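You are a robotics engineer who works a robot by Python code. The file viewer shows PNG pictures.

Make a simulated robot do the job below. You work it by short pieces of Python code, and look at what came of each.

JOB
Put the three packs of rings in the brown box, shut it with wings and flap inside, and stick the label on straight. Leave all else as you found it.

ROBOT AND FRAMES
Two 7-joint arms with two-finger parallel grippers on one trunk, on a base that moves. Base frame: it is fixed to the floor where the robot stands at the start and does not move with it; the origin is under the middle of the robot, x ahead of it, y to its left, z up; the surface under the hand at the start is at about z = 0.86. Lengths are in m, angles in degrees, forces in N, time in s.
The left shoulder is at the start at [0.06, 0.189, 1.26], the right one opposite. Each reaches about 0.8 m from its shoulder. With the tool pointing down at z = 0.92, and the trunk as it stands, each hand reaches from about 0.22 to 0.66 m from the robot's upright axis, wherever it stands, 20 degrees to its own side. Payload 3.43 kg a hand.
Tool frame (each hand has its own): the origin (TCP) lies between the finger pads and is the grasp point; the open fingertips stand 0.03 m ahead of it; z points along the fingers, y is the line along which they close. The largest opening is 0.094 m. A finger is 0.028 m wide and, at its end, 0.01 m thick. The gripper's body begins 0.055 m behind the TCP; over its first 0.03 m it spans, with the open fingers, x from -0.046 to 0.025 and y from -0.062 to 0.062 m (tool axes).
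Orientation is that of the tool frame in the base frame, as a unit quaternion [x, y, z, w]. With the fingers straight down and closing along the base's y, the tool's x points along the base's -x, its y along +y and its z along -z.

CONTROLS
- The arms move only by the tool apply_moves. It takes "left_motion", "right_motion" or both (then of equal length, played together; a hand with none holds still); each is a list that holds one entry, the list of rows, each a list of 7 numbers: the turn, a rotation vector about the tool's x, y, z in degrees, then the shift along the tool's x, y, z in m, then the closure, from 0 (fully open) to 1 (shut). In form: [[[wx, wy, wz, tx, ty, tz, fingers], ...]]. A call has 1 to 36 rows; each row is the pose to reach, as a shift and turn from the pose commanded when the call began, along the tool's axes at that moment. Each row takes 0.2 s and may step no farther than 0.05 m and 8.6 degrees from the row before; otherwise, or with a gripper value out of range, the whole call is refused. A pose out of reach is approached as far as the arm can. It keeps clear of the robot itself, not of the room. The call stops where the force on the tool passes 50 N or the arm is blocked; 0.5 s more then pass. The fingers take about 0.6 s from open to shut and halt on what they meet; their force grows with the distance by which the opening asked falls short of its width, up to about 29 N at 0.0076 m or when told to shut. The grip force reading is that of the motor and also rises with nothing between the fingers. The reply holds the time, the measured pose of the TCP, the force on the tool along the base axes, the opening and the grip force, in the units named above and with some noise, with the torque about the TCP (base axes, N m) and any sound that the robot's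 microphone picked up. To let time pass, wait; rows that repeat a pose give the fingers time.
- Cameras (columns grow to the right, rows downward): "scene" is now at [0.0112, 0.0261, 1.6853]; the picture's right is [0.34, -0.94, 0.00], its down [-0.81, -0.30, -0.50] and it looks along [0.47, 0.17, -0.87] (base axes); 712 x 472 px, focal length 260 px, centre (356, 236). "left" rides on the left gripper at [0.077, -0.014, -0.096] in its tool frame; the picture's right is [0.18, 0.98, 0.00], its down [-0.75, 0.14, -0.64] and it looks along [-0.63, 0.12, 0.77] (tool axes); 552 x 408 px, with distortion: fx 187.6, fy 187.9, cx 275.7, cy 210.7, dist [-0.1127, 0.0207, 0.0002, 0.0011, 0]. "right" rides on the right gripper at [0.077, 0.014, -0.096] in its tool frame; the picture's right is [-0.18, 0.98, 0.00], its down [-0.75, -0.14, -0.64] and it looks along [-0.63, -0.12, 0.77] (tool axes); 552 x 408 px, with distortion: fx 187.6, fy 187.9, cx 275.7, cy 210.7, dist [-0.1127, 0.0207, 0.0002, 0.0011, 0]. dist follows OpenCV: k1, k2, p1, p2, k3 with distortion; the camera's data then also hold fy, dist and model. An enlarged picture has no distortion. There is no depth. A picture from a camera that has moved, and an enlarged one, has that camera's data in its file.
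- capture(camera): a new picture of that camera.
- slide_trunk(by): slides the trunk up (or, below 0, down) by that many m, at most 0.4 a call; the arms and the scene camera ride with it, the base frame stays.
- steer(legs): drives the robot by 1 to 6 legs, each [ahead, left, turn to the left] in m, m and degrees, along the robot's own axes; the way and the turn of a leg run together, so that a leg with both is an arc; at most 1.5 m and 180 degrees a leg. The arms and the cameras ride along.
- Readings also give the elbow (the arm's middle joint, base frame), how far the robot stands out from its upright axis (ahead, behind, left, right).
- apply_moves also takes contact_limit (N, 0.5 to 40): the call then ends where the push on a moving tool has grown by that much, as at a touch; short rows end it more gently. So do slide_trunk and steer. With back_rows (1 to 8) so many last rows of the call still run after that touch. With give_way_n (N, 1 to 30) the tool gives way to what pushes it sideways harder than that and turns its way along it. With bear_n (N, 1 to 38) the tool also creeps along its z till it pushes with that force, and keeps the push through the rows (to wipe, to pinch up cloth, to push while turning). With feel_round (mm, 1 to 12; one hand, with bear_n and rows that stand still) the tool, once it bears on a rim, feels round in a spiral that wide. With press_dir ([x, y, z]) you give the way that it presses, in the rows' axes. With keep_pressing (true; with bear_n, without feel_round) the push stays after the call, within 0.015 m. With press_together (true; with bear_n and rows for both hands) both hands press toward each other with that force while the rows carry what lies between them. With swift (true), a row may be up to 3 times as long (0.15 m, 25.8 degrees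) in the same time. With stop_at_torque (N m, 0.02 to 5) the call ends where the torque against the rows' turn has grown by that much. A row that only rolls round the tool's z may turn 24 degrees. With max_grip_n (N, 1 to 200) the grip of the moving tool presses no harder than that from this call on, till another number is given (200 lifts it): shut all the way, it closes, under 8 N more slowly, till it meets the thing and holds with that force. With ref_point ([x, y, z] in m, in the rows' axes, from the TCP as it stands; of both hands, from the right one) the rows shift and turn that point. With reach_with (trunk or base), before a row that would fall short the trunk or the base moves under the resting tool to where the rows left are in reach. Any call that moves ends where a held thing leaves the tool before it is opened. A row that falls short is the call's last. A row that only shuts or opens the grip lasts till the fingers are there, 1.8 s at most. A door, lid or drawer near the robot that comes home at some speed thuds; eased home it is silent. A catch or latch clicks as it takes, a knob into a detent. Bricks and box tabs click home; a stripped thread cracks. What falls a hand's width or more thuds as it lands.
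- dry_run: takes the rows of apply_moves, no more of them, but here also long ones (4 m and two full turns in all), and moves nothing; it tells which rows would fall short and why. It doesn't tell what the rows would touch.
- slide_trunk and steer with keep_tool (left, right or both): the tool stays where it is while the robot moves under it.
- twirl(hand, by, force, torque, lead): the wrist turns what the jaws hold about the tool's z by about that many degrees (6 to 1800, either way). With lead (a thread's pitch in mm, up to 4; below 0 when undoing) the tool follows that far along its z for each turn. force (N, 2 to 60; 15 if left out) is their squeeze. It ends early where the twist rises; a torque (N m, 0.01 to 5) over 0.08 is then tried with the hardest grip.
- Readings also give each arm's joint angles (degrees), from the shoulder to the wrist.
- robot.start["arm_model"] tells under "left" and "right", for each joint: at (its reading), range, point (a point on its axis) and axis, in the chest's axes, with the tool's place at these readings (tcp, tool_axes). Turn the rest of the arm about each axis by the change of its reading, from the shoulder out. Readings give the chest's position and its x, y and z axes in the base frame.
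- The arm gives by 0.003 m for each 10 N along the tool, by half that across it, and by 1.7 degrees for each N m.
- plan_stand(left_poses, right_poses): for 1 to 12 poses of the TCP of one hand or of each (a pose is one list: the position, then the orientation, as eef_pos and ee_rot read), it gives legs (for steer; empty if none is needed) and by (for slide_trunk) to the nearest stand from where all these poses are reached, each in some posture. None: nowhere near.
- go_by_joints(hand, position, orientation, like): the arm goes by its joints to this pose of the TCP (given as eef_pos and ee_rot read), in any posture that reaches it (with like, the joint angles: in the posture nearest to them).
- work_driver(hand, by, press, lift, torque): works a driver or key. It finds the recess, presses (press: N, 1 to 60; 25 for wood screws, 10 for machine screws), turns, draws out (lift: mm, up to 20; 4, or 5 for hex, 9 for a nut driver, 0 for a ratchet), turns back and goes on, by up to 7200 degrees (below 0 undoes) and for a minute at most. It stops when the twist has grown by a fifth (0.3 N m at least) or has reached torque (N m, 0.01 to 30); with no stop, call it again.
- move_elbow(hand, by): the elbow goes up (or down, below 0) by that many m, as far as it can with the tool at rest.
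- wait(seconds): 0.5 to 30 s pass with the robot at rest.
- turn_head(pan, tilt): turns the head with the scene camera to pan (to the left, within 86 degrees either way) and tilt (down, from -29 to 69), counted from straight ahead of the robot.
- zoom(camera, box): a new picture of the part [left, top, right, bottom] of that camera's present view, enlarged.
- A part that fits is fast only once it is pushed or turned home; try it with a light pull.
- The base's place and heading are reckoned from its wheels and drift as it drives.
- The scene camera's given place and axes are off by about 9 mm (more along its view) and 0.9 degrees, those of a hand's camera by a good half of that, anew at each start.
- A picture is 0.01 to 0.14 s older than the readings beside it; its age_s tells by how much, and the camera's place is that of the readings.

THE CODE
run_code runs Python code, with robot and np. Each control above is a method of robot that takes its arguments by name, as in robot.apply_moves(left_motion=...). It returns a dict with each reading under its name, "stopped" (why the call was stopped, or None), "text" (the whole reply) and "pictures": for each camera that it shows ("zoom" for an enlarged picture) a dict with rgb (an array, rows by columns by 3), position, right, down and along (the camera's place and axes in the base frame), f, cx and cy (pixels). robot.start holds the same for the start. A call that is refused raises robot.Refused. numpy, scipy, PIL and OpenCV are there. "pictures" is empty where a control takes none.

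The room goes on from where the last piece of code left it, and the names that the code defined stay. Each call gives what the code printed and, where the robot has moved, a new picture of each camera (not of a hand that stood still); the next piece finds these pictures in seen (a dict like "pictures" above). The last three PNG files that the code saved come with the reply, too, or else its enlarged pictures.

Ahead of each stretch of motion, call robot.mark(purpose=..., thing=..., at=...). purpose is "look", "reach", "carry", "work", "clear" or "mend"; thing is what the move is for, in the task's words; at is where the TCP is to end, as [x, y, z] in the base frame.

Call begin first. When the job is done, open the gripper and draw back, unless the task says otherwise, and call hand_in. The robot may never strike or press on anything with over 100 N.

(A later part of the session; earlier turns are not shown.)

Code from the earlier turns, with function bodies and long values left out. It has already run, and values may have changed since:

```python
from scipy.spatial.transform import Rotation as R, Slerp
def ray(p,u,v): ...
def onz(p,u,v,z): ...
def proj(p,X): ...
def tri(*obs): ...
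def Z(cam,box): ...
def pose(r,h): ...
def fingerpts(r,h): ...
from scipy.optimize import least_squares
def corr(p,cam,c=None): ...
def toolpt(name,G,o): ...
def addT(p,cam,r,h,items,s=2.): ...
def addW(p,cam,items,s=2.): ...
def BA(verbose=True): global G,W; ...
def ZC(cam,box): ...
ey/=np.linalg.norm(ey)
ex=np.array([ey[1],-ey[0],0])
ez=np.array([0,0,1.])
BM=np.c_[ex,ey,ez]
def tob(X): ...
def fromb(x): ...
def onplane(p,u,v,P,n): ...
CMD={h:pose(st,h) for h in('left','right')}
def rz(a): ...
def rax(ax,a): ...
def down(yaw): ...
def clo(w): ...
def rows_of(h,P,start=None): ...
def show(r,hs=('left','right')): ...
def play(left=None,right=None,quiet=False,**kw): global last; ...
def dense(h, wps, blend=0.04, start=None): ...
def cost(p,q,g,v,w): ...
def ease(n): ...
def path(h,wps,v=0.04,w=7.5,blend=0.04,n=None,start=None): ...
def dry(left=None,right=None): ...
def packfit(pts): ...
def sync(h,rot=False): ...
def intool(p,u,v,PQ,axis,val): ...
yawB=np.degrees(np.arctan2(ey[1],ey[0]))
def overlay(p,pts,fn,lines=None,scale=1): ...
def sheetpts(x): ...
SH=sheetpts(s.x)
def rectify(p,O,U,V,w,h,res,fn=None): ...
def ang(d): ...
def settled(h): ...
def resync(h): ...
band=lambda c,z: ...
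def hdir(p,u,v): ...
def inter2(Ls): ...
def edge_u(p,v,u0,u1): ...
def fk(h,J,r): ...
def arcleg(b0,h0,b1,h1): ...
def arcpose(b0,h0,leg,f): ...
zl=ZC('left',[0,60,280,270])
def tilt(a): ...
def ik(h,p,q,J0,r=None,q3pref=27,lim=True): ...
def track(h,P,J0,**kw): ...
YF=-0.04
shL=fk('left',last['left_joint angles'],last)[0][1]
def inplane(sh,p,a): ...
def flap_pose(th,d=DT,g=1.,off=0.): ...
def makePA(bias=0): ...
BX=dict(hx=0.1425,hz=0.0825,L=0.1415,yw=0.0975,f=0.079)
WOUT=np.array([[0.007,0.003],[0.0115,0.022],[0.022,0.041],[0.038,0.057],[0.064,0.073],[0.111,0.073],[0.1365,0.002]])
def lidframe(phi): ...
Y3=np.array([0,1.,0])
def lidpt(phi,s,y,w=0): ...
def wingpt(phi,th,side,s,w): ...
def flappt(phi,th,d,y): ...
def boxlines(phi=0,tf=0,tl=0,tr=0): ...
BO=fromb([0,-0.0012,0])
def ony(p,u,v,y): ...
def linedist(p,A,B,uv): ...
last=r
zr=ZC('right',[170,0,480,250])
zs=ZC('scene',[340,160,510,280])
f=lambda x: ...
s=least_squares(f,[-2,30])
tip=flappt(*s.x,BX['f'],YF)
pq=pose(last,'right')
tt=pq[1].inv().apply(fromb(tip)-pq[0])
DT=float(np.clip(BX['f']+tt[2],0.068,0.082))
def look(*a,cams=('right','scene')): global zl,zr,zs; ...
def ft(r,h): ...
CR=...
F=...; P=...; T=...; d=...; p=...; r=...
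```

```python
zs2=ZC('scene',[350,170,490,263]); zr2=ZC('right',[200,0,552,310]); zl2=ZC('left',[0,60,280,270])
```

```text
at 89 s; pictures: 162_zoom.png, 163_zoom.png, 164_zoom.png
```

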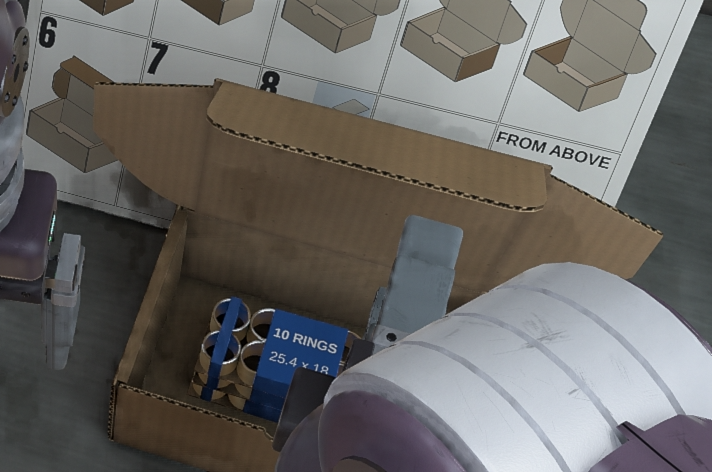

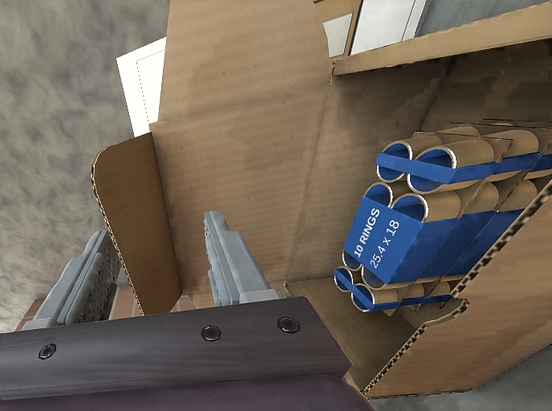

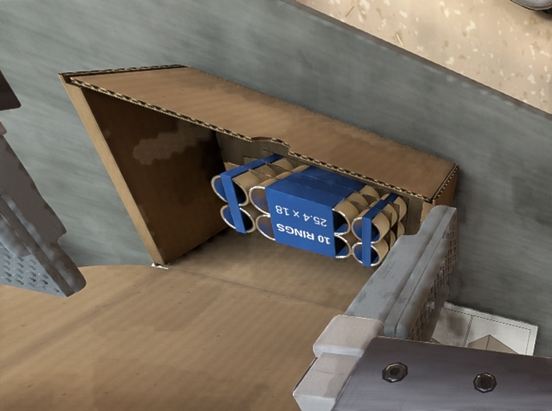

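```python
def setbox(O,yaw):
    global BO,ex,ey,BM,yawB
    BO=np.array([O[0],O[1],0.86]); ex=rz(yaw).apply([1,0,0]); ey=rz(yaw).apply([0,1,0]); BM=np.c_[ex,ey,ez]; yawB=yaw+90
FIX=dict(FLt=[0,.108,.085],FLb=[0,.108,0.001],FRt=[0,-.108,.085],FRb=[0,-.108,0.001],BRt=[.1437,-.1045,.084],BLt=[.1437,.1045,.084],notch=[0,0,.078])
def mpt(n,phi,tf,tl=0,tr=0):
    if n in FIX: return np.array(FIX[n])
    return dict(lidL=lidpt(phi,BX['L'],.0975),lidR=lidpt(phi,BX['L'],-.0975),tipL=wingpt(phi,tl,1,.112,.073),tipR=wingpt(phi,tr,-1,.112,.073))[n]
def fitbox(obs,flapobs=(),phi0=0,tf0=57,apply=True):
    O0=BO.copy(); y0=yawB-90
    def f(x):
        setbox(O0[:2]+x[:2]/1000,y0+x[2]); out=[]
        for p,d in obs:
            for n,uv in d.items():
                X=fromb(mpt(n,x[3],x[4])); k=((X-p['position'])@p['along'])/p['f']*1000; out+=list((proj(p,X)[0]-uv)*k)
        for p,uv in flapobs:
            A=flappt(x[3],x[4],BX['f'],-0.05); k=((fromb(A)-p['position'])@p['along'])/p['f']*1000
            out.append(linedist(p,A,flappt(x[3],x[4],BX['f'],0.05),uv)*k)
        return np.r_[out,(x[3]-phi0)*.01,(x[4]-tf0)*.01]
    s=least_squares(f,[0,0,0,phi0,tf0],diff_step=None); f(s.x); print('fit',s.x,'res mm',np.round(s.fun,1))
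    if not apply: setbox(O0,y0)
    return s.x
x=fitbox([(zs2,dict(FLt=(113,381),FLb=(111,440),lidL=(217,81),lidR=(552,168),tipL=(95,84),tipR=(663,236),BLt=(183,208))),
 (zr2,dict(lidR=(150,124),BRt=(332,66),BLt=(286,284),FLt=(362,398))),
 (zl2,dict(FRt=(59,74),FRb=(186,65),FLb=(459,166),FLt=(433,202),BRt=(160,265)))],[(zs2,(300,154)),(zs2,(480,200)),(zr2,(104,215)),(zr2,(135,300))])
print(BO,yawB-90)
```

```text
fit [ 7.6773 -0.3809  0.1813  2.3259 57.211 ] res mm [ 1.5  0.4 -0.3 -1.7 -1.2 -0.5 -0.1  0.4  0.5 -2.2  0.9 -2.   1.8 -0.9 -0.6 -1.2  3.6  0.7  1.8 -0.6 -0.4  1.7  0.2  1.2  0.5  0.  -0.5 -1.6  0.7 -0.8  1.4
  1.   0.4  1.7 -2.5 -0.6  0.   0. ]
[0.4336 0.1139 0.86  ] -9.483757697359493
at 89 s; pictures: none, as the robot has not moved
```

```python
setbox(fromb([-0.001,0,0]),yawB-90)
CMD['right']=settled('right'); CMD['left']=settled('left')
def frame(z,x):
    z=np.array(z,float); z/=np.linalg.norm(z); x=np.array(x,float); x=x-z*(x@z); x/=np.linalg.norm(x)
    return R.from_matrix(BM@np.c_[x,np.cross(z,x),z])
AL=50; WS,WW=0.088,0.046
def wing_pose(side,phi,th,g=1.,tht=None,up=0.,back=0.,al=None):
    al=np.radians(al or AL); tht=th if tht is None else tht; H,S,N=lidframe(phi)
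    U=lambda t: side*np.cos(np.radians(t))*Y3+np.sin(np.radians(t))*N
    c=wingpt(phi,th,side,WS+0.015*np.sin(al),WW+0.015*np.cos(al))   # pinch centre
    b=U(tht)*np.cos(al)+S*np.sin(al)
    return (fromb(c+(0.015+back)*b+up*S),frame(-b,U(tht)*np.sin(al)-S*np.cos(al)),g)
go=clo(0.036); PH0=2
hR=wing_pose(-1,PH0,0,go,up=0.058); hL=wing_pose(1,PH0,0,go,up=0.058)
def mix(qa,qb,f): return Slerp([0,1],R.concatenate([qa,qb]))(f)
wR=[(fromb([0.025,-0.15,0.25]),mix(CMD['right'][1],hR[1],0.6),go),(fromb([0.10,-0.175,0.255]),hR[1],go),hR]
PL=[]; pl=CMD['left'][0]; yl=ang(CMD['left'][1].apply([-1,0,0]))
for a,dx,dz,dy in [(3,.003,.002,1),(8.5,.010,.008,4),(15,.02,.015,8),(21.5,.03,.022,12),(28,.04,.03,16)]:
    w=pl+ex*dx+ez*dz; PL.append((w,rax(ex,-0.7*min(a/12,1))*inplane(shL,w,a)*down(yl-dy),clo(0.094-a*0.001)))
wL=[(fromb([0.06,0.19,0.255]),tilt(22)*rax(ex,-27)*down(yawB-90-50),go),(fromb([0.11,0.178,0.255]),hL[1],go),hL]
p,q,g=dense('left',wL,0.04,PL[-1]); c=cost(p,q,g,0.035,7.3); sp=[1]*int(np.ceil(c[-1]-1.2))+[.8,.4]
PL+=[(p[i],q[int(i)],g[i]) for i in np.clip(np.searchsorted(c,np.cumsum(sp)/sum(sp)*c[-1]),0,len(c)-1)]
PR=path('right',wR,v=0.035,n=len(PL)); print(len(PL),len(PR))
seq=[(PH0,0,0),(2,15,20),(3,30,35),(4,45,49),(6,60,62),(8,75,75),(10,90,88),(12,98,94),(24,98,94),(36,97,94),(47,93,91)]
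FL_=[wing_pose(1,a,b,1,c) for a,b,c in seq]; FR_=[wing_pose(-1,a,b,1,c) for a,b,c in seq]
track('left',PL+FL_,last['left_joint angles']); print(); track('right',PR+FR_,last['right_joint angles'])
dry(left=PL+FL_,right=PR+FR_)
```

```text
19 19
[-0.0378  0.185   0.2069] [  2.  12.  27. 124.   1.  14.   6.] 0.0
[-0.0308  0.185   0.2129] [  3.  10.  27. 127.   4.   8.  -0.] 0.0
[-0.0208  0.185   0.2199] [  3.   6.  30. 128.  33.   2. -33.] 0.0
[-0.0108  0.185   0.2269] [  3.   7.  27. 132.  -6.  -8.   2.] 0.0
[-0.0008  0.185   0.2349] [  3.   6.  27. 135.  -3. -16.  -5.] 0.0
[0.0077 0.1857 0.2377] [  6.   7.  27. 133. -24. -16.   7.] 0.0
[0.0162 0.1864 0.2405] [  9.   7.  27. 131. -45. -17.  18.] 0.0
[0.0247 0.1871 0.2434] [ 12.   8.  27. 128. -64. -19.  29.] 0.0
[0.0332 0.1878 0.2461] [ 15.  10.  27. 124. -80. -22.  36.] 0.0
[0.0415 0.1882 0.2486] [ 17.  11.  27. 121. -93. -26.  41.] 0.0
[0.0496 0.1882 0.2506] [  18.   13.   27.  116. -103.  -30.   44.] 0.0
[0.0575 0.1879 0.2523] [  19.   15.   27.  112. -111.  -35.   45.] 0.0
[0.0679 0.187  0.2539] [  19.   18.   27.  106. -118.  -40.   46.] 0.0
[0.0784 0.1854 0.2548] [  20.   21.   27.  100. -123.  -45.   47.] 0.0
[0.0884 0.1832 0.255 ] [  19.   24.   27.   94. -128.  -50.   46.] 0.0
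[0.0975 0.1807 0.2549] [  19.   27.   27.   88. -132.  -56.   45.] 0.0
[0.1059 0.1781 0.2546] [  18.   31.   27.   81. -135.  -61.   43.] 0.0
[0.1261 0.1692 0.2529] [  16.   34.   27.   75. -136.  -63.   46.] 0.0
[0.1378 0.1628 0.2514] [  15.   36.   27.   72. -136.  -64.   48.] 0.0
[0.1398 0.1628 0.1934] [  15.   44.   27.   70. -133.  -60.   43.] 0.0
[0.1221 0.1603 0.1928] [  16.   36.   27.   90. -113.  -45.   38.] 0.0
[0.1046 0.1536 0.1916] [ 15.  31.  27. 104. -87. -38.  23.] 0.0
[0.0895 0.1432 0.19  ] [ 11.  29.  27. 115. -56. -38.   7.] 0.0
[0.0757 0.1298 0.1869] [  4.  29.  27. 124. -28. -45.  -4.] 0.0
[0.0658 0.1144 0.1836] [ -6.  31.  27. 128.  -6. -54.  -4.] 0.0
[0.0601 0.0978 0.1805] [-18.  33.  27. 129.  15. -58.   2.] 0.0
[0.0573 0.0891 0.1776] [-24.  35.  27. 128.  25. -61.   6.] 0.0
[0.0394 0.0891 0.1576] [-28.  50.  27. 128.  28. -86.  15.] 0.0
[0.026  0.09   0.1342] [ -33.   66.   27.  122.   36. -104.   23.] 0.0
[0.0181 0.0944 0.1105] [ -32.   69.   45.  101.   37. -115.   20.] 0.0

[ 0.0242 -0.0429  0.2278] [ -48.   51.   28.  124.   49. -103.  -72.] 0.0
[ 0.0243 -0.0524  0.2298] [ -45.   48.   27.  129.   43. -101.  -71.] 0.0
[ 0.0244 -0.0642  0.2322] [-40.  44.  27. 134.  34. -98. -72.] 0.0
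[ 0.0245 -0.076   0.2347] [-34.  39.  27. 137.  25. -94. -73.] 0.0
[ 0.0246 -0.0878  0.2371] [-27.  34.  27. 140.  15. -88. -74.] 0.0
[ 0.0246 -0.0995  0.2396] [-20.  29.  27. 141.   5. -81. -75.] 0.0
[ 0.0247 -0.1113  0.242 ] [-12.  24.  27. 142.  -5. -71. -74.] 0.0
[ 0.0257 -0.1224  0.2443] [ -5.  19.  27. 140. -16. -60. -71.] 0.0
[ 0.0284 -0.1324  0.2463] [  0.  16.  27. 137. -28. -50. -63.] 0.0
[ 0.0328 -0.1411  0.2481] [  5.  14.  27. 133. -42. -42. -52.] 0.0
[ 0.0391 -0.1489  0.2497] [  8.  13.  27. 128. -60. -36. -36.] 0.0
[ 0.0472 -0.1553  0.2511] [ 10.  14.  27. 122. -79. -34. -17.] 0.0
[ 0.0574 -0.1606  0.2521] [ 12.  16.  27. 114. -97. -36.   2.] 0.0
[ 0.0687 -0.1645  0.2529] [  13.   19.   27.  107. -112.  -41.   17.] 0.0
[ 0.0798 -0.1675  0.2535] [  13.   23.   27.   98. -122.  -47.   29.] 0.0
[ 0.0898 -0.1696  0.2538] [  13.   27.   27.   90. -129.  -54.   38.] 0.0
[ 0.1056 -0.1709  0.2539] [  13.   31.   27.   82. -133.  -60.   44.] 0.0
[ 0.1274 -0.1661  0.2524] [  12.   34.   27.   76. -134.  -61.   48.] 0.0
[ 0.1378 -0.1628  0.2514] [  11.   35.   27.   72. -134.  -62.   49.] 0.0
[ 0.1398 -0.1628  0.1934] [  11.   43.   27.   71. -132.  -58.   44.] 0.0
[ 0.1221 -0.1603  0.1928] [  11.   36.   27.   90. -111.  -43.   38.] 0.0
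[ 0.1046 -0.1536  0.1916] [  9.  31.  27. 104. -83. -36.  23.] 0.0
[ 0.0895 -0.1432  0.19  ] [  5.  29.  27. 115. -52. -37.   7.] 0.0
[ 0.0757 -0.1298  0.1869] [ -2.  29.  27. 123. -24. -44.  -3.] 0.0
[ 0.0658 -0.1144  0.1836] [-13.  31.  27. 127.  -1. -52.  -3.] 0.0
[ 0.0601 -0.0978  0.1805] [-24.  33.  27. 126.  20. -56.   2.] 0.0
[ 0.0573 -0.0891  0.1776] [-29.  35.  27. 125.  30. -58.   5.] 0.0
[ 0.0394 -0.0891  0.1576] [-35.  49.  27. 125.  33. -81.  15.] 0.0
[ 0.026  -0.09    0.1342] [-39.  64.  27. 120.  40. -99.  22.] 0.0
[ 0.0181 -0.0944  0.1105] [ -39.   77.   27.  110.   43. -113.   24.] 0.0
left hand would fall short: row 17, 18, 19, 20, 25, 26, 27, 28, 29, 30 (row 17: joint 6 at its end (1 is at the shoulder); short by 0.007 m and 5.0 degrees; another posture of the arm reaches the last pose; with reach_with the robot looks for a place from which the rows are in reach)
at 89 s; pictures: scene
```

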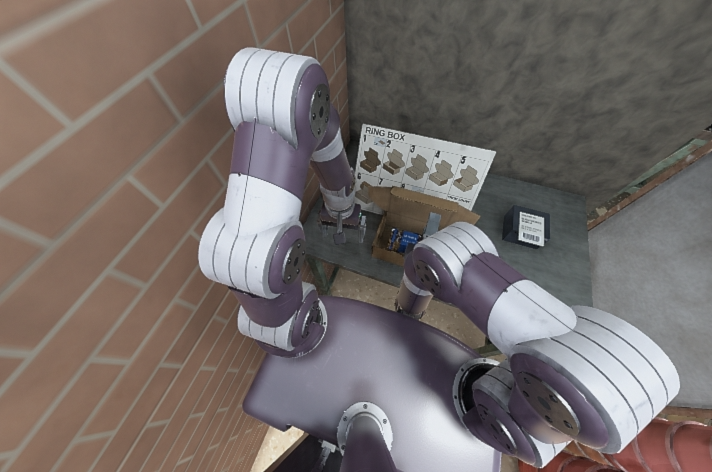

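```python
rr=dict(last); rr['chest position']=np.array(last['chest position'])-ex*0.06
print(ik('left',*hL[:2],[15,36,27,72,-136,-64,48],rr),ik('right',*hR[:2],[15,36,27,72,-136,-64,48],rr))
print(ik('right',*wing_pose(-1,47,92,1,90,back=0.05)[:2],[-39,77,27,110,43,-113,24],rr),ik('left',*wing_pose(1,47,92,1,90,back=0.05)[:2],[-39,77,27,110,43,-113,24],rr))
robot.mark(purpose='reach',thing='wings of the box',at=list(wing_pose(-1,PH0,0)[0]))
r=robot.steer(legs=[[-0.06,0,0]]); last=r; print(r['robot x, y, heading'],r['stopped'])
CMD['right']=settled('right'); CMD['left']=settled('left')
shR=fk('right',last['right_joint angles'],last)[0][1]; shL=fk('left',last['left_joint angles'],last)[0][1]; print(tob(shR),tob(shL))
zs2=ZC('scene',[350,160,490,253]); zr2=ZC('right',[190,0,520,250]); zl2=ZC('left',[0,90,280,300])
overlay(zs2,[fromb(v) for v in FIX.values()],'a.png',boxlines(2,57)); overlay(zr2,[fromb(v) for v in FIX.values()],'b.png',boxlines(2,57),2); overlay(zl2,[fromb(v) for v in FIX.values()],'c.png',boxlines(2,57),2)
```

```text
(array([  13.5054,   46.7853,   26.7888,   48.5443, -138.3625,  -72.1347,   57.9376]), np.float64(0.00010053271022248846)) (array([   9.7392,   46.4952,   26.796 ,   49.1471, -137.4522,  -70.3967,   59.4924]), np.float64(9.672162830988483e-05))
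(array([ -36.2182,   76.466 ,   26.9914,  110.0318,   39.5158, -113.7893,   20.5702]), np.float64(1.6191072809763228e-05)) (array([ -29.0945,   67.6581,   44.5064,  100.4202,   33.0351, -115.    ,   17.0978]), np.float64(0.011182708006967744))
[-0.0019, 0.1711, -9.9] None
[-0.3832 -0.1998  0.4019] [-0.3796  0.1779  0.4019]
at 90 s; pictures: scene, right, left, a.png, b.png, c.png
```

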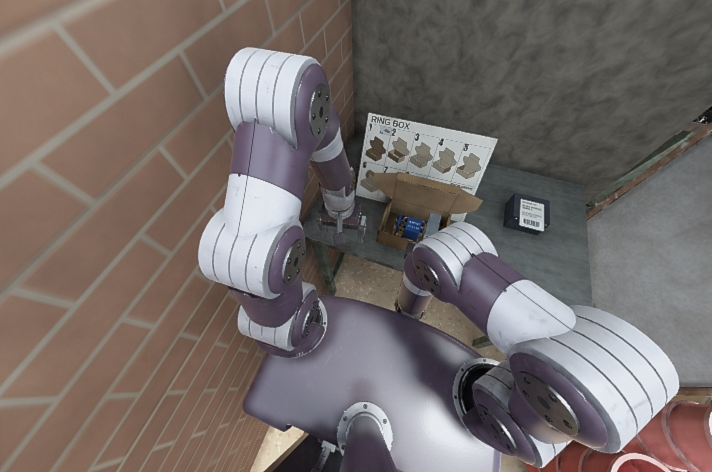

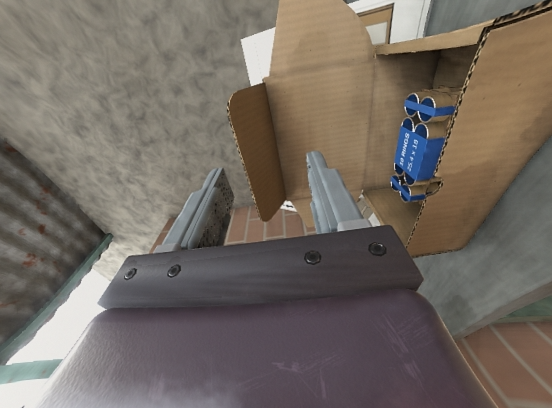

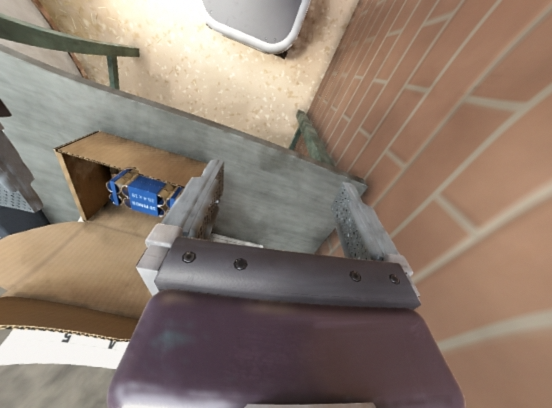

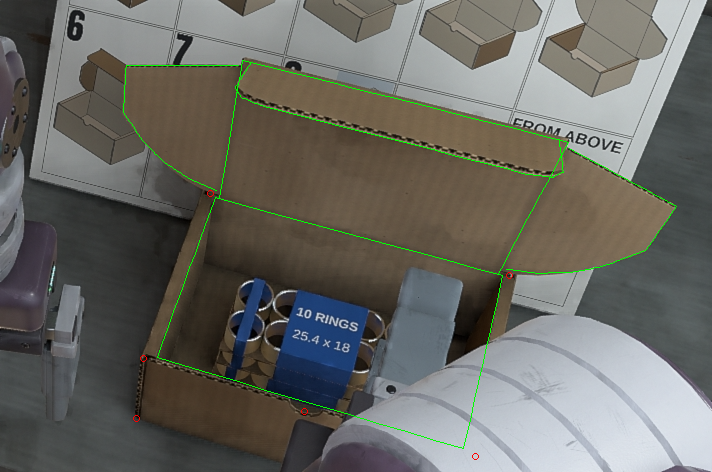

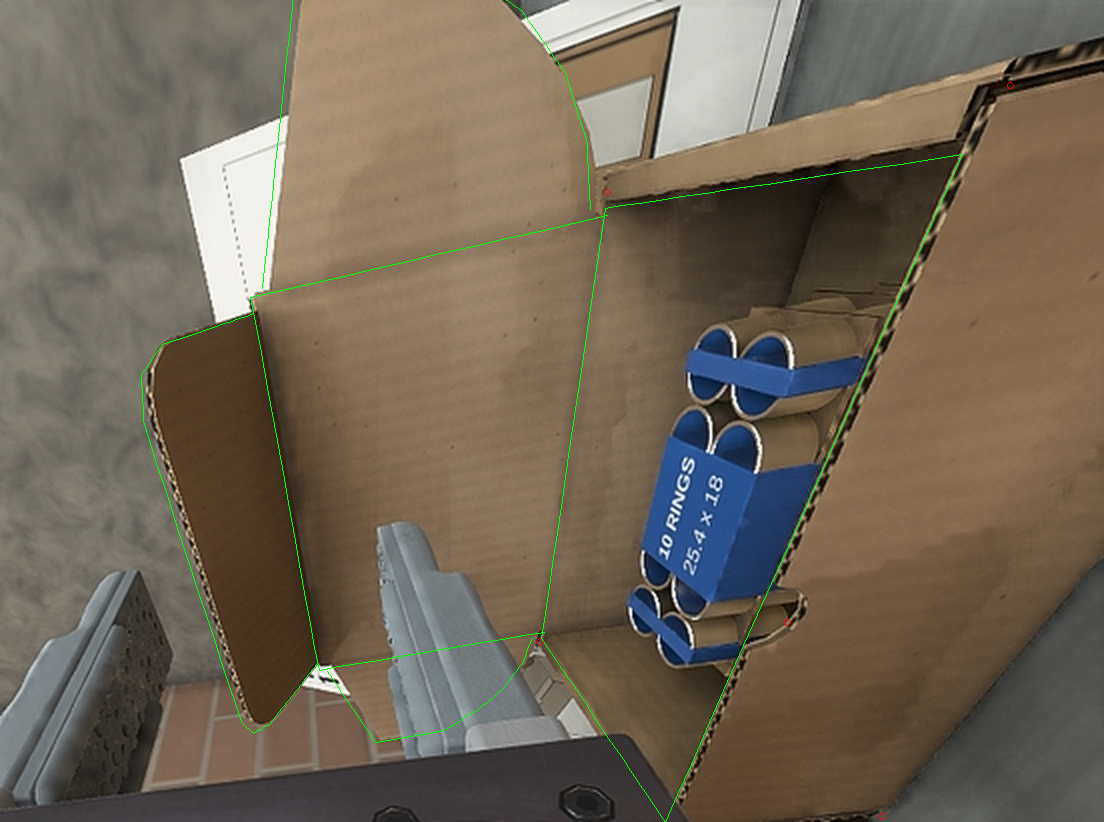

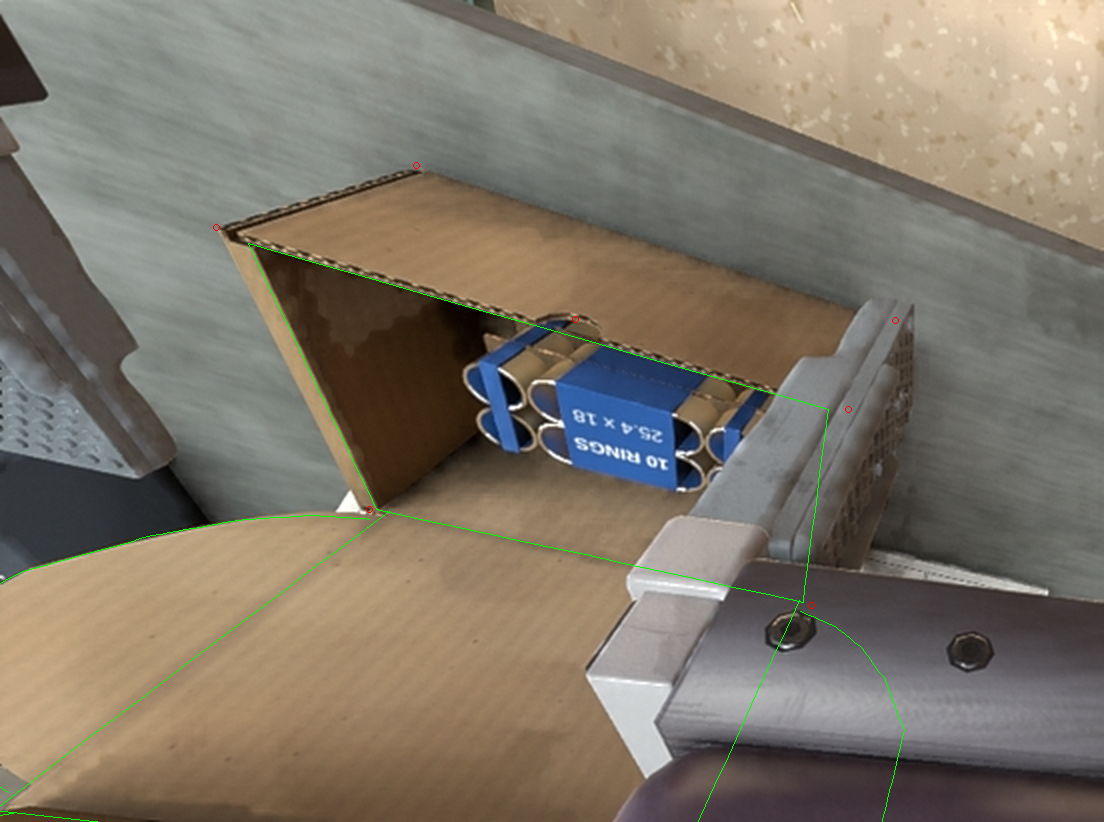

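```python
hR=wing_pose(-1,PH0,0,go,up=0.055); hL=wing_pose(1,PH0,0,go,up=0.055)
def runon(h,first,wps,v=0.035,w=7.3,blend=0.04):
    p,q,g=dense(h,wps,blend,first); c=cost(p,q,g,v,w); sp=[1]*int(np.ceil(c[-1]-1.2))+[.8,.4]
    idx=np.clip(np.searchsorted(c,np.cumsum(sp)/sum(sp)*c[-1]),0,len(c)-1); idx[-1]=len(c)-1
    return [(p[i],q[int(i)],g[i]) for i in idx]
def makeL(bias):
    PL=[]; pl=CMD['left'][0]; yl=ang(CMD['left'][1].apply([-1,0,0]))
    for a,dx,dz,dy in [(3,.005,.002,1),(8.5,.016,.008,3),(15,.032,.015,6),(21.5,.048,.022,9),(28,.062,.03,12)]:
        w=pl+ex*dx+ez*dz; PL.append((w,rax(ex,bias*min(a/12,1))*inplane(shL,w,a)*down(yl-dy),clo(0.094-a*0.001)))
    return PL+runon('left',PL[-1],[(fromb([0.04,0.185,0.252]),tilt(22)*rax(ex,-27)*down(yawB-90-50),go),hL])
FL_=[wing_pose(1,a,b,1,c) for a,b,c in seq]; FR_=[wing_pose(-1,a,b,1,c) for a,b,c in seq]
for b in (-2,-1.2,-0.6,0,0.6,1.2,2):
    PL=makeL(b); print(b,len(PL),end=' '); dry(left=PL+FL_)
PR=path('right',[(fromb([0.015,-0.16,0.245]),mix(CMD['right'][1],hR[1],0.55),go),hR],v=0.035,n=len(PL)); print(len(PR)); dry(right=PR+FR_)
```

```text
-2 19 left hand would fall short: row 17, 18, 19, 20, 21, 26, 27, 28, 29, 30 (row 17: joint 6 at its end (1 is at the shoulder); short by 0.011 m and 3.0 degrees; another posture of the arm reaches the last pose; with reach_with the robot looks for a place from which the rows are in reach)
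-1.2 19 left hand would fall short: row 17, 18, 19, 20, 21, 26, 27, 28, 29, 30 (row 17: joint 6 at its end (1 is at the shoulder); short by 0.011 m and 3.0 degrees; another posture of the arm reaches the last pose; with reach_with the robot looks for a place from which the rows are in reach)
-0.6 19 left hand would fall short: row 17, 18, 19, 20, 21, 26, 27, 28, 29, 30 (row 17: joint 6 at its end (1 is at the shoulder); short by 0.011 m and 3.0 degrees; another posture of the arm reaches the last pose; with reach_with the robot looks for a place from which the rows are in reach)
0 19 every row is in reach
0.6 19 every row is in reach
1.2 19 every row is in reach
2 19 left hand would fall short: row 6, 7, 8 (row 6: joint 2 at its end (1 is at the shoulder); short by 0.008 m and 6.0 degrees; another posture of the arm reaches the last pose; with reach_with the robot looks for a place from which the rows are in reach)
19
every row is in reach
at 90 s; pictures: scene
```

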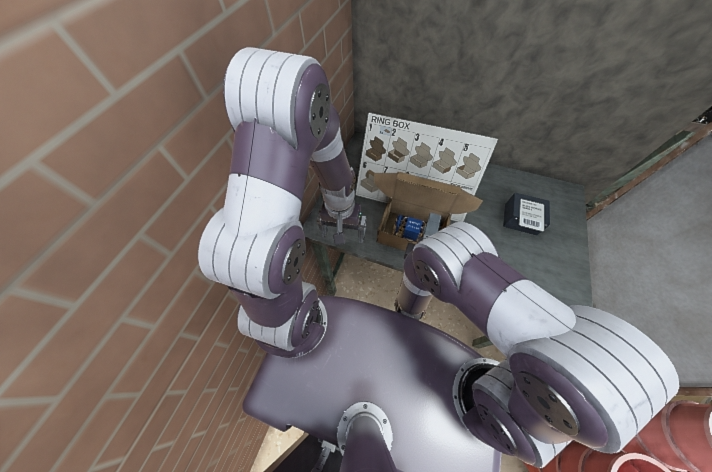

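```python
def gboxes(h,o):
    B={}
    for s,n in((1,'p'),(-1,'m')):
        yy=lambda a,b: sorted([s*(o/2+a),s*(o/2+b)])
        B['tip'+n]=([-.0144,.0144],yy(0,.0095),[.002,.030]); B['fin'+n]=([-.0155,.0155],yy(0,.015),[-.04,.002]); B['car'+n]=([-.0155,.0155],yy(0,.017),[-.076,-.04])
    B['body']=([-.027,.027],[-.048,.048],[-.112,-.055]); B['bump']=([-.047,-.025],[-.022,.022],[-.108,-.056]); B['wrist']=([-.04,.04],[-.04,.04],[-.245,-.11])
    c=-.014 if h=='left' else .014
    B['cam']=([.062,.102],[c-.02,c+.02],[-.125,-.084]); B['brk']=([.03,.08],[c-.012,c+.012],[-.135,-.10])
    return B
def grid(f,a,b,n=0.003):
    return np.array([f(u,v) for u in np.linspace(a[0],a[1],max(2,int((a[1]-a[0])/n))) for v in np.linspace(b[0],b[1],max(2,int((b[1]-b[0])/n)))])
WPTS=np.array([(s,w) for s in np.arange(.007,.1366,.003) for w in np.linspace(0,np.interp(s,WOUT[:,0],WOUT[:,1]),20)])
WALLS=np.concatenate([grid(lambda u,v:[0,u,v],(-.108,.108),(0,.0855))]+[grid(lambda u,v:[u,s*.108,v],(0,.145),(0,.0855)) for s in(1,-1)]+[grid(lambda u,v:[u,s*v,.0855],(0,.145),(.1,.108)) for s in(1,-1)])
TABLE=grid(lambda u,v:[u,v,0],(-.072,.3),(-.5,.39),.006)
LG=grid(lambda u,v:[u,v],(0,BX['L']),(-.0975,.0975)); FG=grid(lambda u,v:[u,v],(0,BX['f']),(-.092,.092))
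FG=FG[(FG[:,0]<.059)|(abs(FG[:,1])<.072)|(np.hypot(FG[:,0]-.059,abs(FG[:,1])-.072)<.0201)]
def cloud(phi,tf,tl,tr):
    return dict(walls=WALLS,table=TABLE,lid=lidpt(phi,LG[:,:1],LG[:,1:]),flap=flappt(phi,tf,FG[:,:1],FG[:,1:]),wL=wingpt(phi,tl,1,WPTS[:,:1],WPTS[:,1:]),wR=wingpt(phi,tr,-1,WPTS[:,:1],WPTS[:,1:]))
def clear(h,pqg,state,thr=0.02,o=None):
    p,q,g=pqg; out={}
    for k,C in cloud(*state).items():
        T=q.inv().apply(fromb(C)-p); best=(9,None)
        for n,b in gboxes(h,o if o is not None else 0.094*(1-g)).items():
            b=np.array(b); D=np.maximum(b[:,0]-T,T-b[:,1]); d=(np.linalg.norm(np.clip(D,0,None),axis=1)+np.clip(D.max(1),None,0)).min()
            if d<best[0]: best=(d,n)
        if best[0]<thr: out[k]=(round(float(best[0])*1000,1),best[1])
    return out
PL=makeL(0.6)
for a,b in zip(PL,PR): print(clear('left',a,(2,58,0,0),.03),clear('right',b,(2,58,0,0),.03),'wristL y',round(tob(a[0]+a[1].apply([0,0,-.205]))[1],3))
for (a,b,c),Q in zip(seq,FL_): print(a,b,clear('left',Q,(a,58,b,b),o=.006))
robot.mark(purpose='reach',thing='wings of the box',at=list(wing_pose(-1,PH0,0)[0]))
```

```text
{} {} wristL y 0.185
{} {} wristL y 0.183
{} {} wristL y 0.182
{} {} wristL y 0.182
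{} {} wristL y 0.182
{} {} wristL y 0.195
{} {} wristL y 0.208
{} {} wristL y 0.221
{} {} wristL y 0.234
{} {} wristL y 0.246
{} {} wristL y 0.257
{} {} wristL y 0.268
{} {} wristL y 0.276
{} {} wristL y 0.284
{} {'wR': (29.1, 'tipm')} wristL y 0.289
{'wL': (27.5, 'tipp')} {'wR': (22.1, 'tipm')} wristL y 0.293
{'wL': (20.3, 'tipp')} {'wR': (18.5, 'tipm')} wristL y 0.294
{'wL': (20.5, 'tipp')} {'wR': (21.2, 'tipm')} wristL y 0.295
{'wL': (24.2, 'tipp')} {'wR': (24.2, 'tipm')} wristL y 0.295
2 0 {'wL': (3.0, 'tipp')}
2 15 {'wL': (1.2, 'tipm')}
3 30 {'wL': (1.2, 'tipm')}
4 45 {'wL': (1.6, 'tipm')}
6 60 {'wL': (2.3, 'tipm')}
8 75 {'flap': (10.9, 'bump'), 'wL': (3.0, 'tipm')}
10 90 {'flap': (2.3, 'bump'), 'wL': (2.3, 'tipp')}
12 98 {'flap': (-2.0, 'bump'), 'wL': (1.6, 'tipp')}
24 98 {'flap': (-2.0, 'bump'), 'wL': (1.6, 'tipp')}
36 97 {'flap': (-1.9, 'bump'), 'wL': (1.9, 'tipp')}
47 93 {'walls': (9.0, 'tipp'), 'table': (13.1, 'cam'), 'flap': (-1.1, 'bump'), 'wL': (2.3, 'tipp')}
at 90 s; pictures: none, as the robot has not moved
```

```python
AL=48; WS,WW=0.086,0.047
for a,b,c in seq[6:]: print(a,b,clear('left',wing_pose(1,a,b,1,c),(a,58,b,b),o=.006))
hR=wing_pose(-1,PH0,0,go,up=0.05); hL=wing_pose(1,PH0,0,go,up=0.05)
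PL=makeL(0.6); PR=path('right',[(fromb([0.015,-0.16,0.245]),mix(CMD['right'][1],hR[1],0.55),go),hR],v=0.035,n=len(PL))
FL_=[wing_pose(1,a,b,1,c) for a,b,c in seq]; FR_=[wing_pose(-1,a,b,1,c) for a,b,c in seq]
n=max(len(PL),len(PR)); PL+=[PL[-1]]*(n-len(PL))
d=dry(left=PL+FL_,right=PR+FR_)
if d['text'].startswith('every'):
    r=play(left=PL,right=PR)
```

```text
10 90 {'flap': (4.7, 'bump'), 'wL': (2.4, 'tipp')}
12 98 {'flap': (2.0, 'bump'), 'wL': (1.7, 'tipp')}
24 98 {'flap': (2.0, 'bump'), 'wL': (1.7, 'tipp')}
36 97 {'flap': (2.0, 'bump'), 'wL': (2.0, 'tipp')}
47 93 {'walls': (6.2, 'finp'), 'table': (6.9, 'cam'), 'flap': (3.2, 'bump'), 'wL': (2.4, 'tipp')}
every row is in reach
t 95.3 stopped: None {}
  left [0.5963 0.2526 1.1008] err mm [ 0.3 -1.   0.1] deg 0.26 F [-0.5, 0.0, 0.1] T [-0.01, -0.02, 0.02] open 0.036 gf 0.1 J [14.3, 58.7, 0.0, 70.8, -134.8, -68.2, 51.1]
  right [ 0.5427 -0.0699  1.0998] err mm [ 1.   1.1 -0.9] deg 0.39 F [0.4, 0.2, -0.2] T [-0.01, 0.01, 0.03] open 0.036 gf 0.0 J [10.7, 58.1, 1.6, 69.6, -133.8, -67.1, 52.8]
at 95 s; pictures: scene, right, left
```

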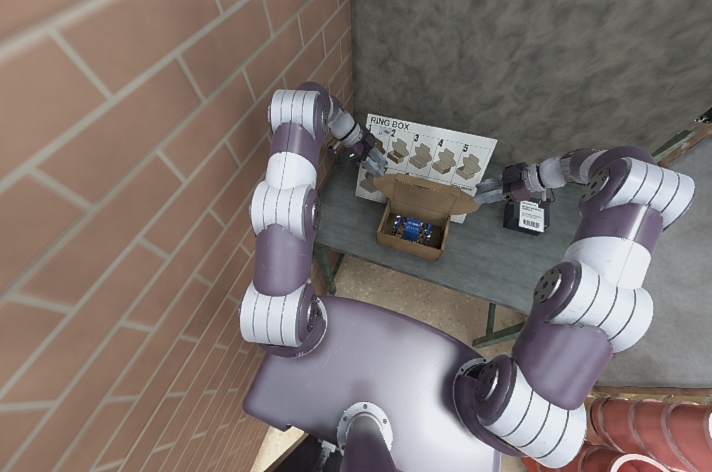

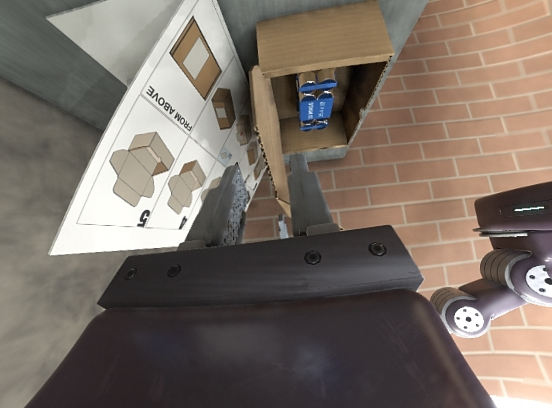

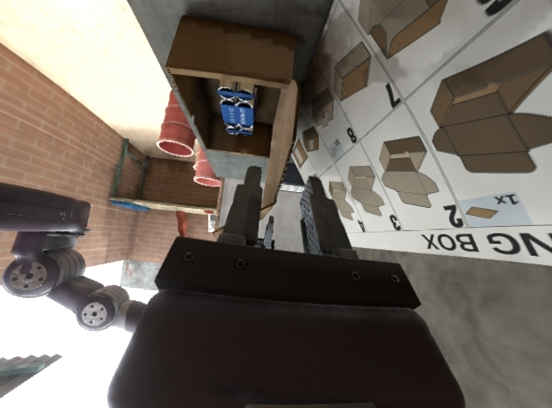

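```python
CMD['right']=settled('right'); CMD['left']=settled('left')
zr=ZC('right',[170,0,480,240]); zl=ZC('left',[100,0,410,240]); zd=ZC('right',[130,5,270,125])
overlay(zr,[fromb(v) for v in FIX.values()],'a.png',boxlines(2,58),2); overlay(zl,[fromb(v) for v in FIX.values()],'b.png',boxlines(2,58),2)
U=(SH[3]-SH[2])/0.42; V=(SH[1]-SH[2])/0.3016
im=rectify(zd,SH[2]+V*0.19+U*0.31,U,V,0.12,0.10,0.0002,'c.png')
```

```text
at 95 s; pictures: a.png, b.png, c.png
```

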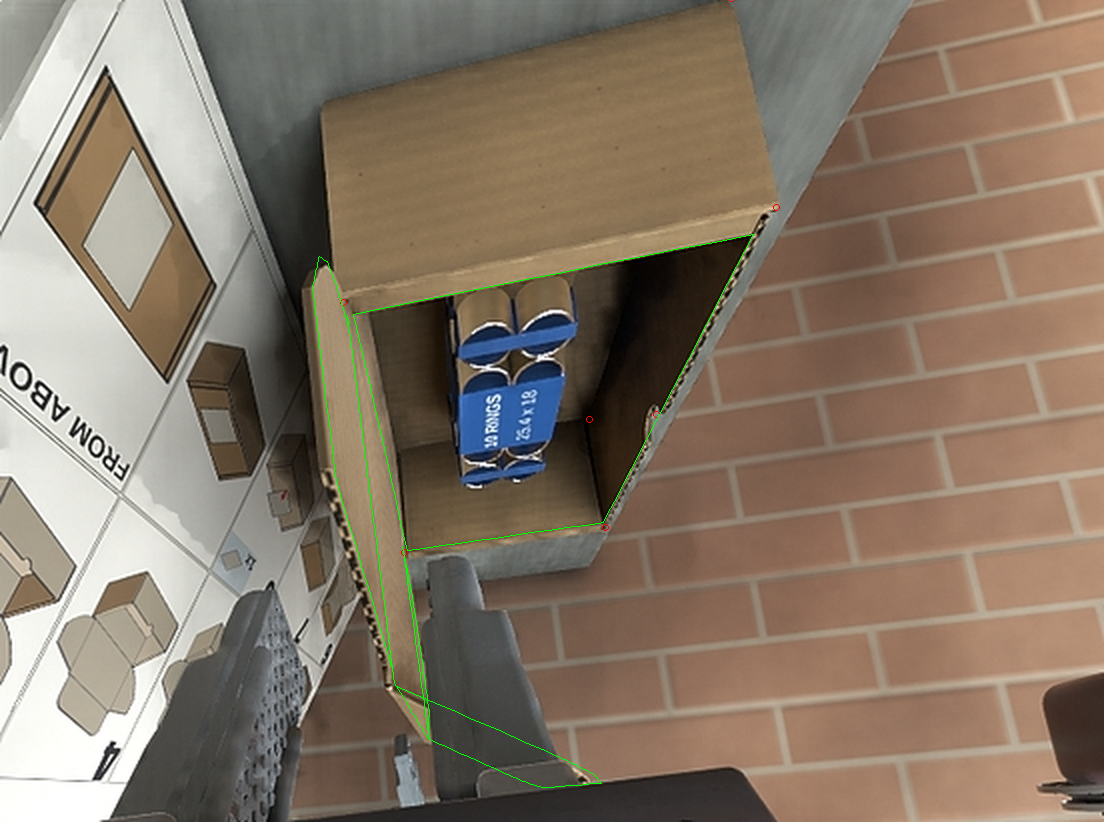

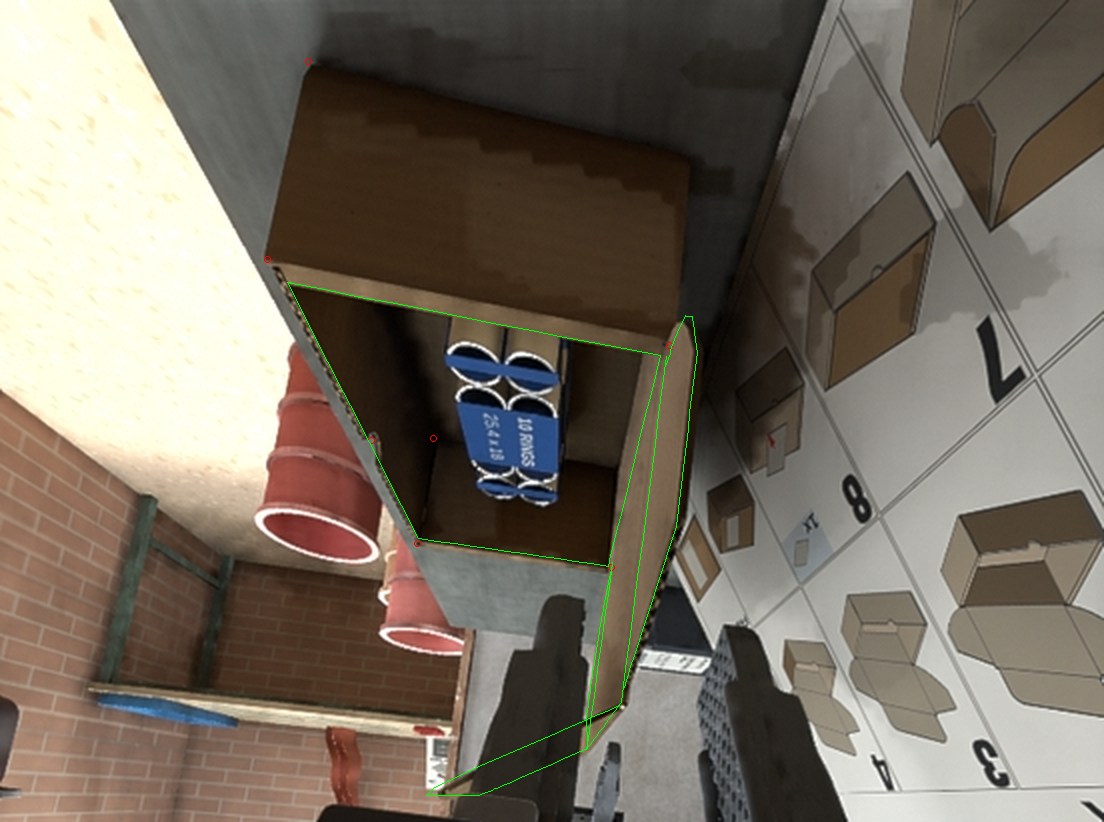

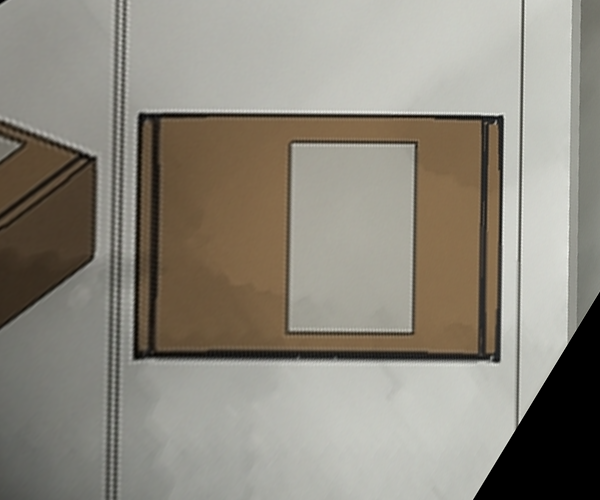

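```python
P={h:path(h,[wing_pose(s,PH0,0,clo(0.022))],v=0.025) for h,s in(('left',1),('right',-1))}
for h,s in(('left',1),('right',-1)): P[h]+=[wing_pose(s,PH0,0,1)]
r=play(**P,max_grip_n=14); ft(r,'left'); ft(r,'right')
def look2(*a):
    global zr,zl,zs
    zr=ZC('right',[170,0,480,240]); zl=ZC('left',[100,0,410,240]); zs=ZC('scene',[335,160,505,280])
    overlay(zr,[],'a.png',boxlines(*a),2); overlay(zl,[],'b.png',boxlines(*a),2); overlay(zs,[],'c.png',boxlines(*a))
look2(2,58,0,0)
```

```text
t 98.4 stopped: None {}
  left [0.5966 0.2531 1.0508] err mm [-1.1 -0.2  0.1] deg 0.29 F [-1.2, 0.0, 0.0] T [0.0, -0.01, -0.02] open 0.0063 gf 19.5 J [14.3, 64.8, 1.4, 67.2, -133.8, -65.9, 48.4]
  right [ 0.5435 -0.0706  1.0498] err mm [ 0.   0.7 -0.9] deg 0.37 F [0.2, 0.7, 0.4] T [-0.07, 0.03, -0.06] open 0.0064 gf 23.6 J [10.6, 63.5, 3.3, 66.9, -132.6, -63.8, 49.2]
left p [0.1389 0.1642 0.1908] F [-1.2 -0.2  0. ] T [ 0.002 -0.01  -0.02 ]
right p [ 0.1398 -0.1639  0.1898] F [0.1 0.7 0.4] T [-0.074  0.018 -0.06 ]
at 98 s; pictures: scene, right, left, a.png, b.png, c.png
```

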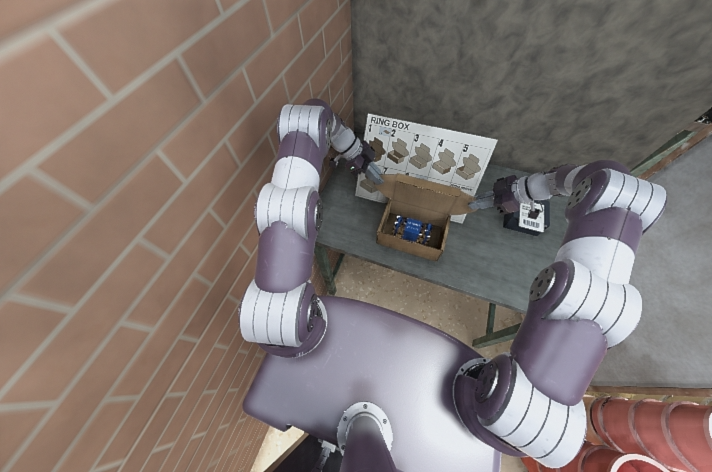

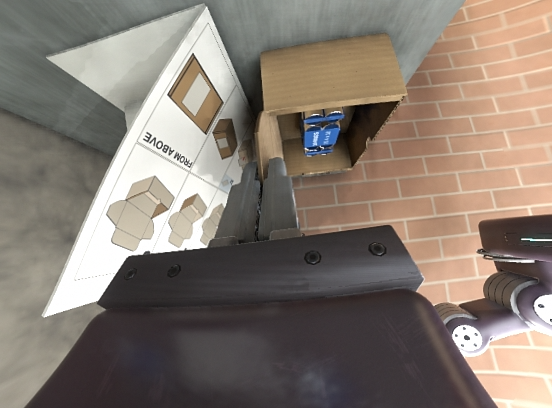

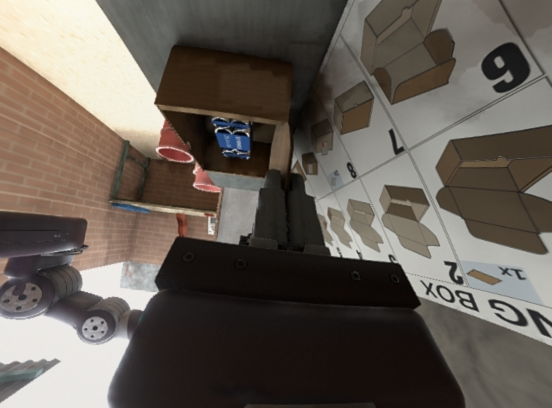

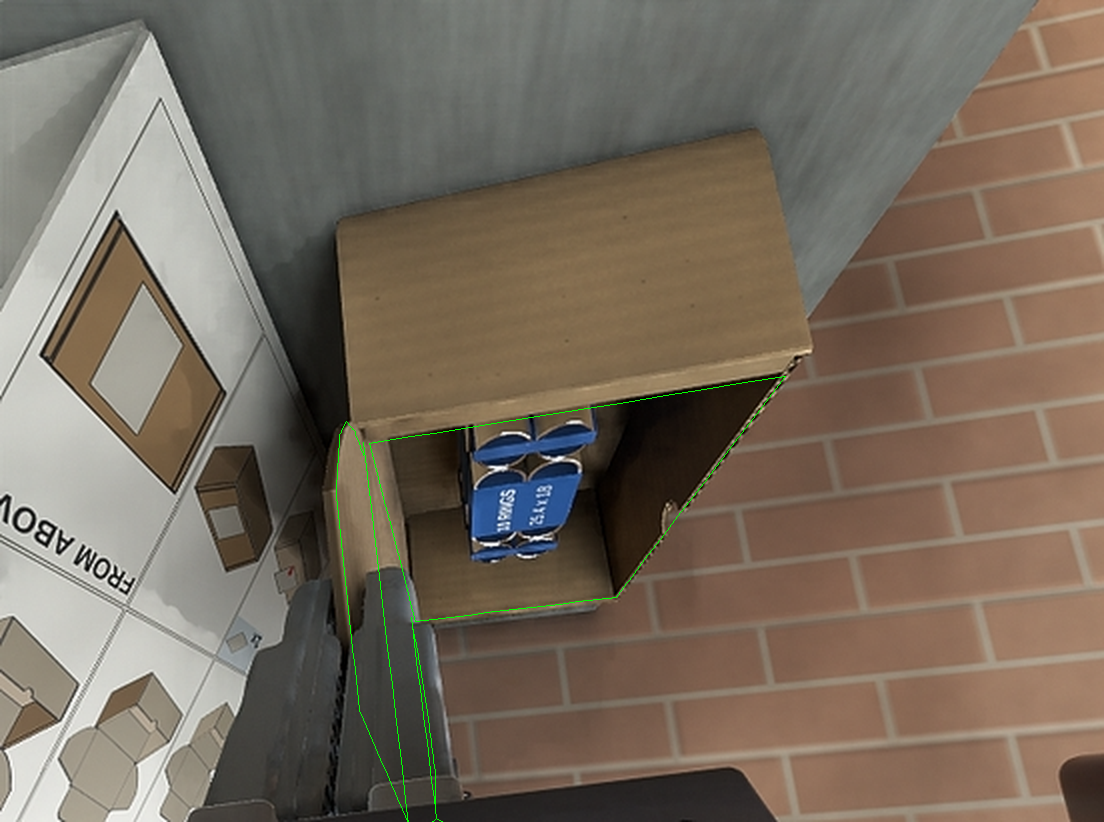

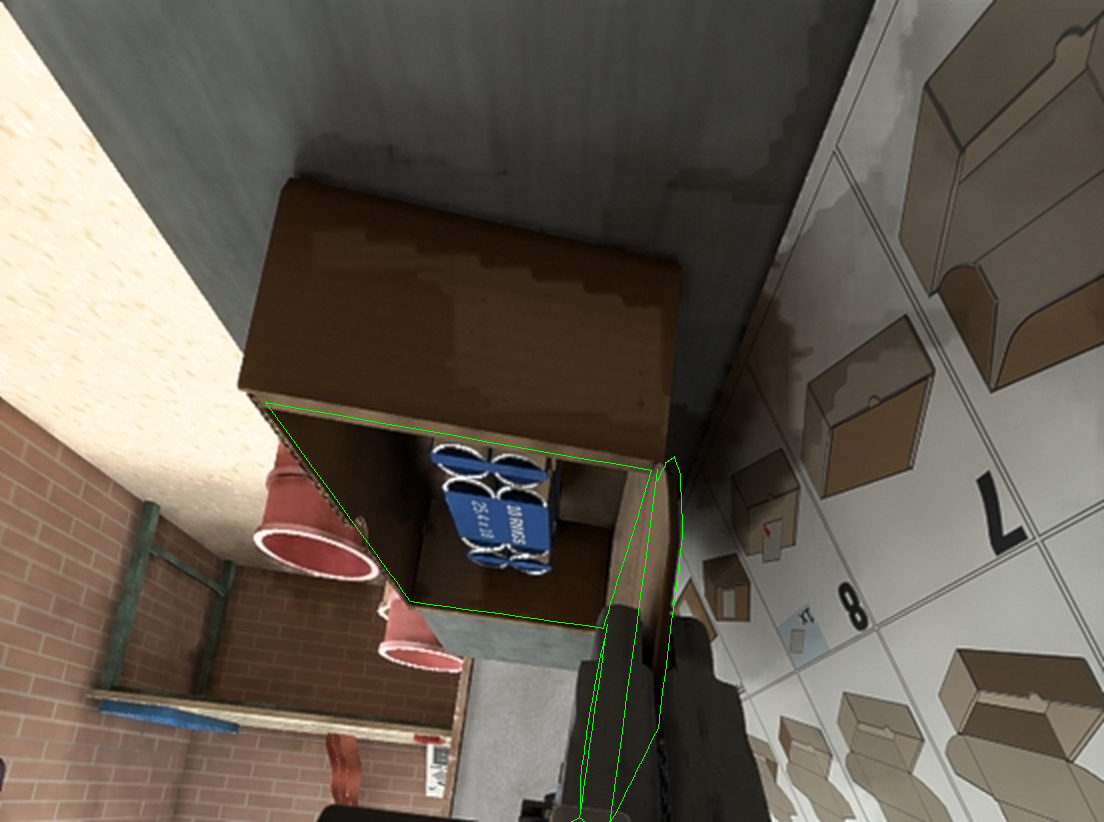

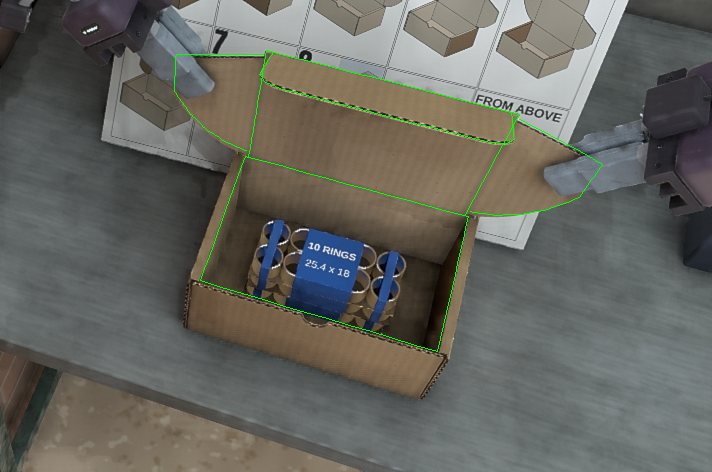

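```python
def both(S,g=1.): return dict(left=[wing_pose(1,a,b,g,c) for a,b,c in S],right=[wing_pose(-1,a,b,g,c) for a,b,c in S])
ths=[1.5,5,9.5,14,18.5,23,27.5,32,36.5,41,46,51,56,61,66,71,76,80,82]
S=[(float(np.interp(t,[0,30,98],[2,3,11])),t,t+float(np.interp(t,[0,15,40,75,98],[0,4,3,0,-4]))) for t in ths]
robot.mark(purpose='work',thing='wings of the box',at=list(wing_pose(-1,45,94)[0]))
r=play(**both(S)); ft(r,'left'); ft(r,'right'); print(S[-1])
look2(S[-1][0],58,82,82)
```

```text
t 102.9 stopped: None {}
  left [0.5093 0.2105 1.0385] err mm [-1.1  0.9 -0.4] deg 0.22 F [-3.4, 2.0, 4.0] T [0.02, -0.06, 0.0] open 0.0062 gf 19.7 J [-8.9, 24.5, 43.5, 107.7, 1.5, -46.5, -2.1]
  right [ 0.4732 -0.0028  1.0393] err mm [-1.9 -1.2  0.4] deg 0.45 F [-0.3, -2.6, 4.2] T [0.08, -0.12, -0.13] open 0.0064 gf 22.9 J [-14.8, 23.2, 46.7, 103.5, 7.4, -44.9, -3.1]
left p [0.0598 0.1077 0.1785] F [-3.7  1.4  4. ] T [ 0.03  -0.056  0.   ]
right p [ 0.0593 -0.1086  0.1793] F [ 0.1 -2.6  4.2] T [ 0.099 -0.105 -0.13 ]
(9.117647058823529, 82, 80.78260869565217)
at 103 s; pictures: scene, right, left, a.png, b.png, c.png
```

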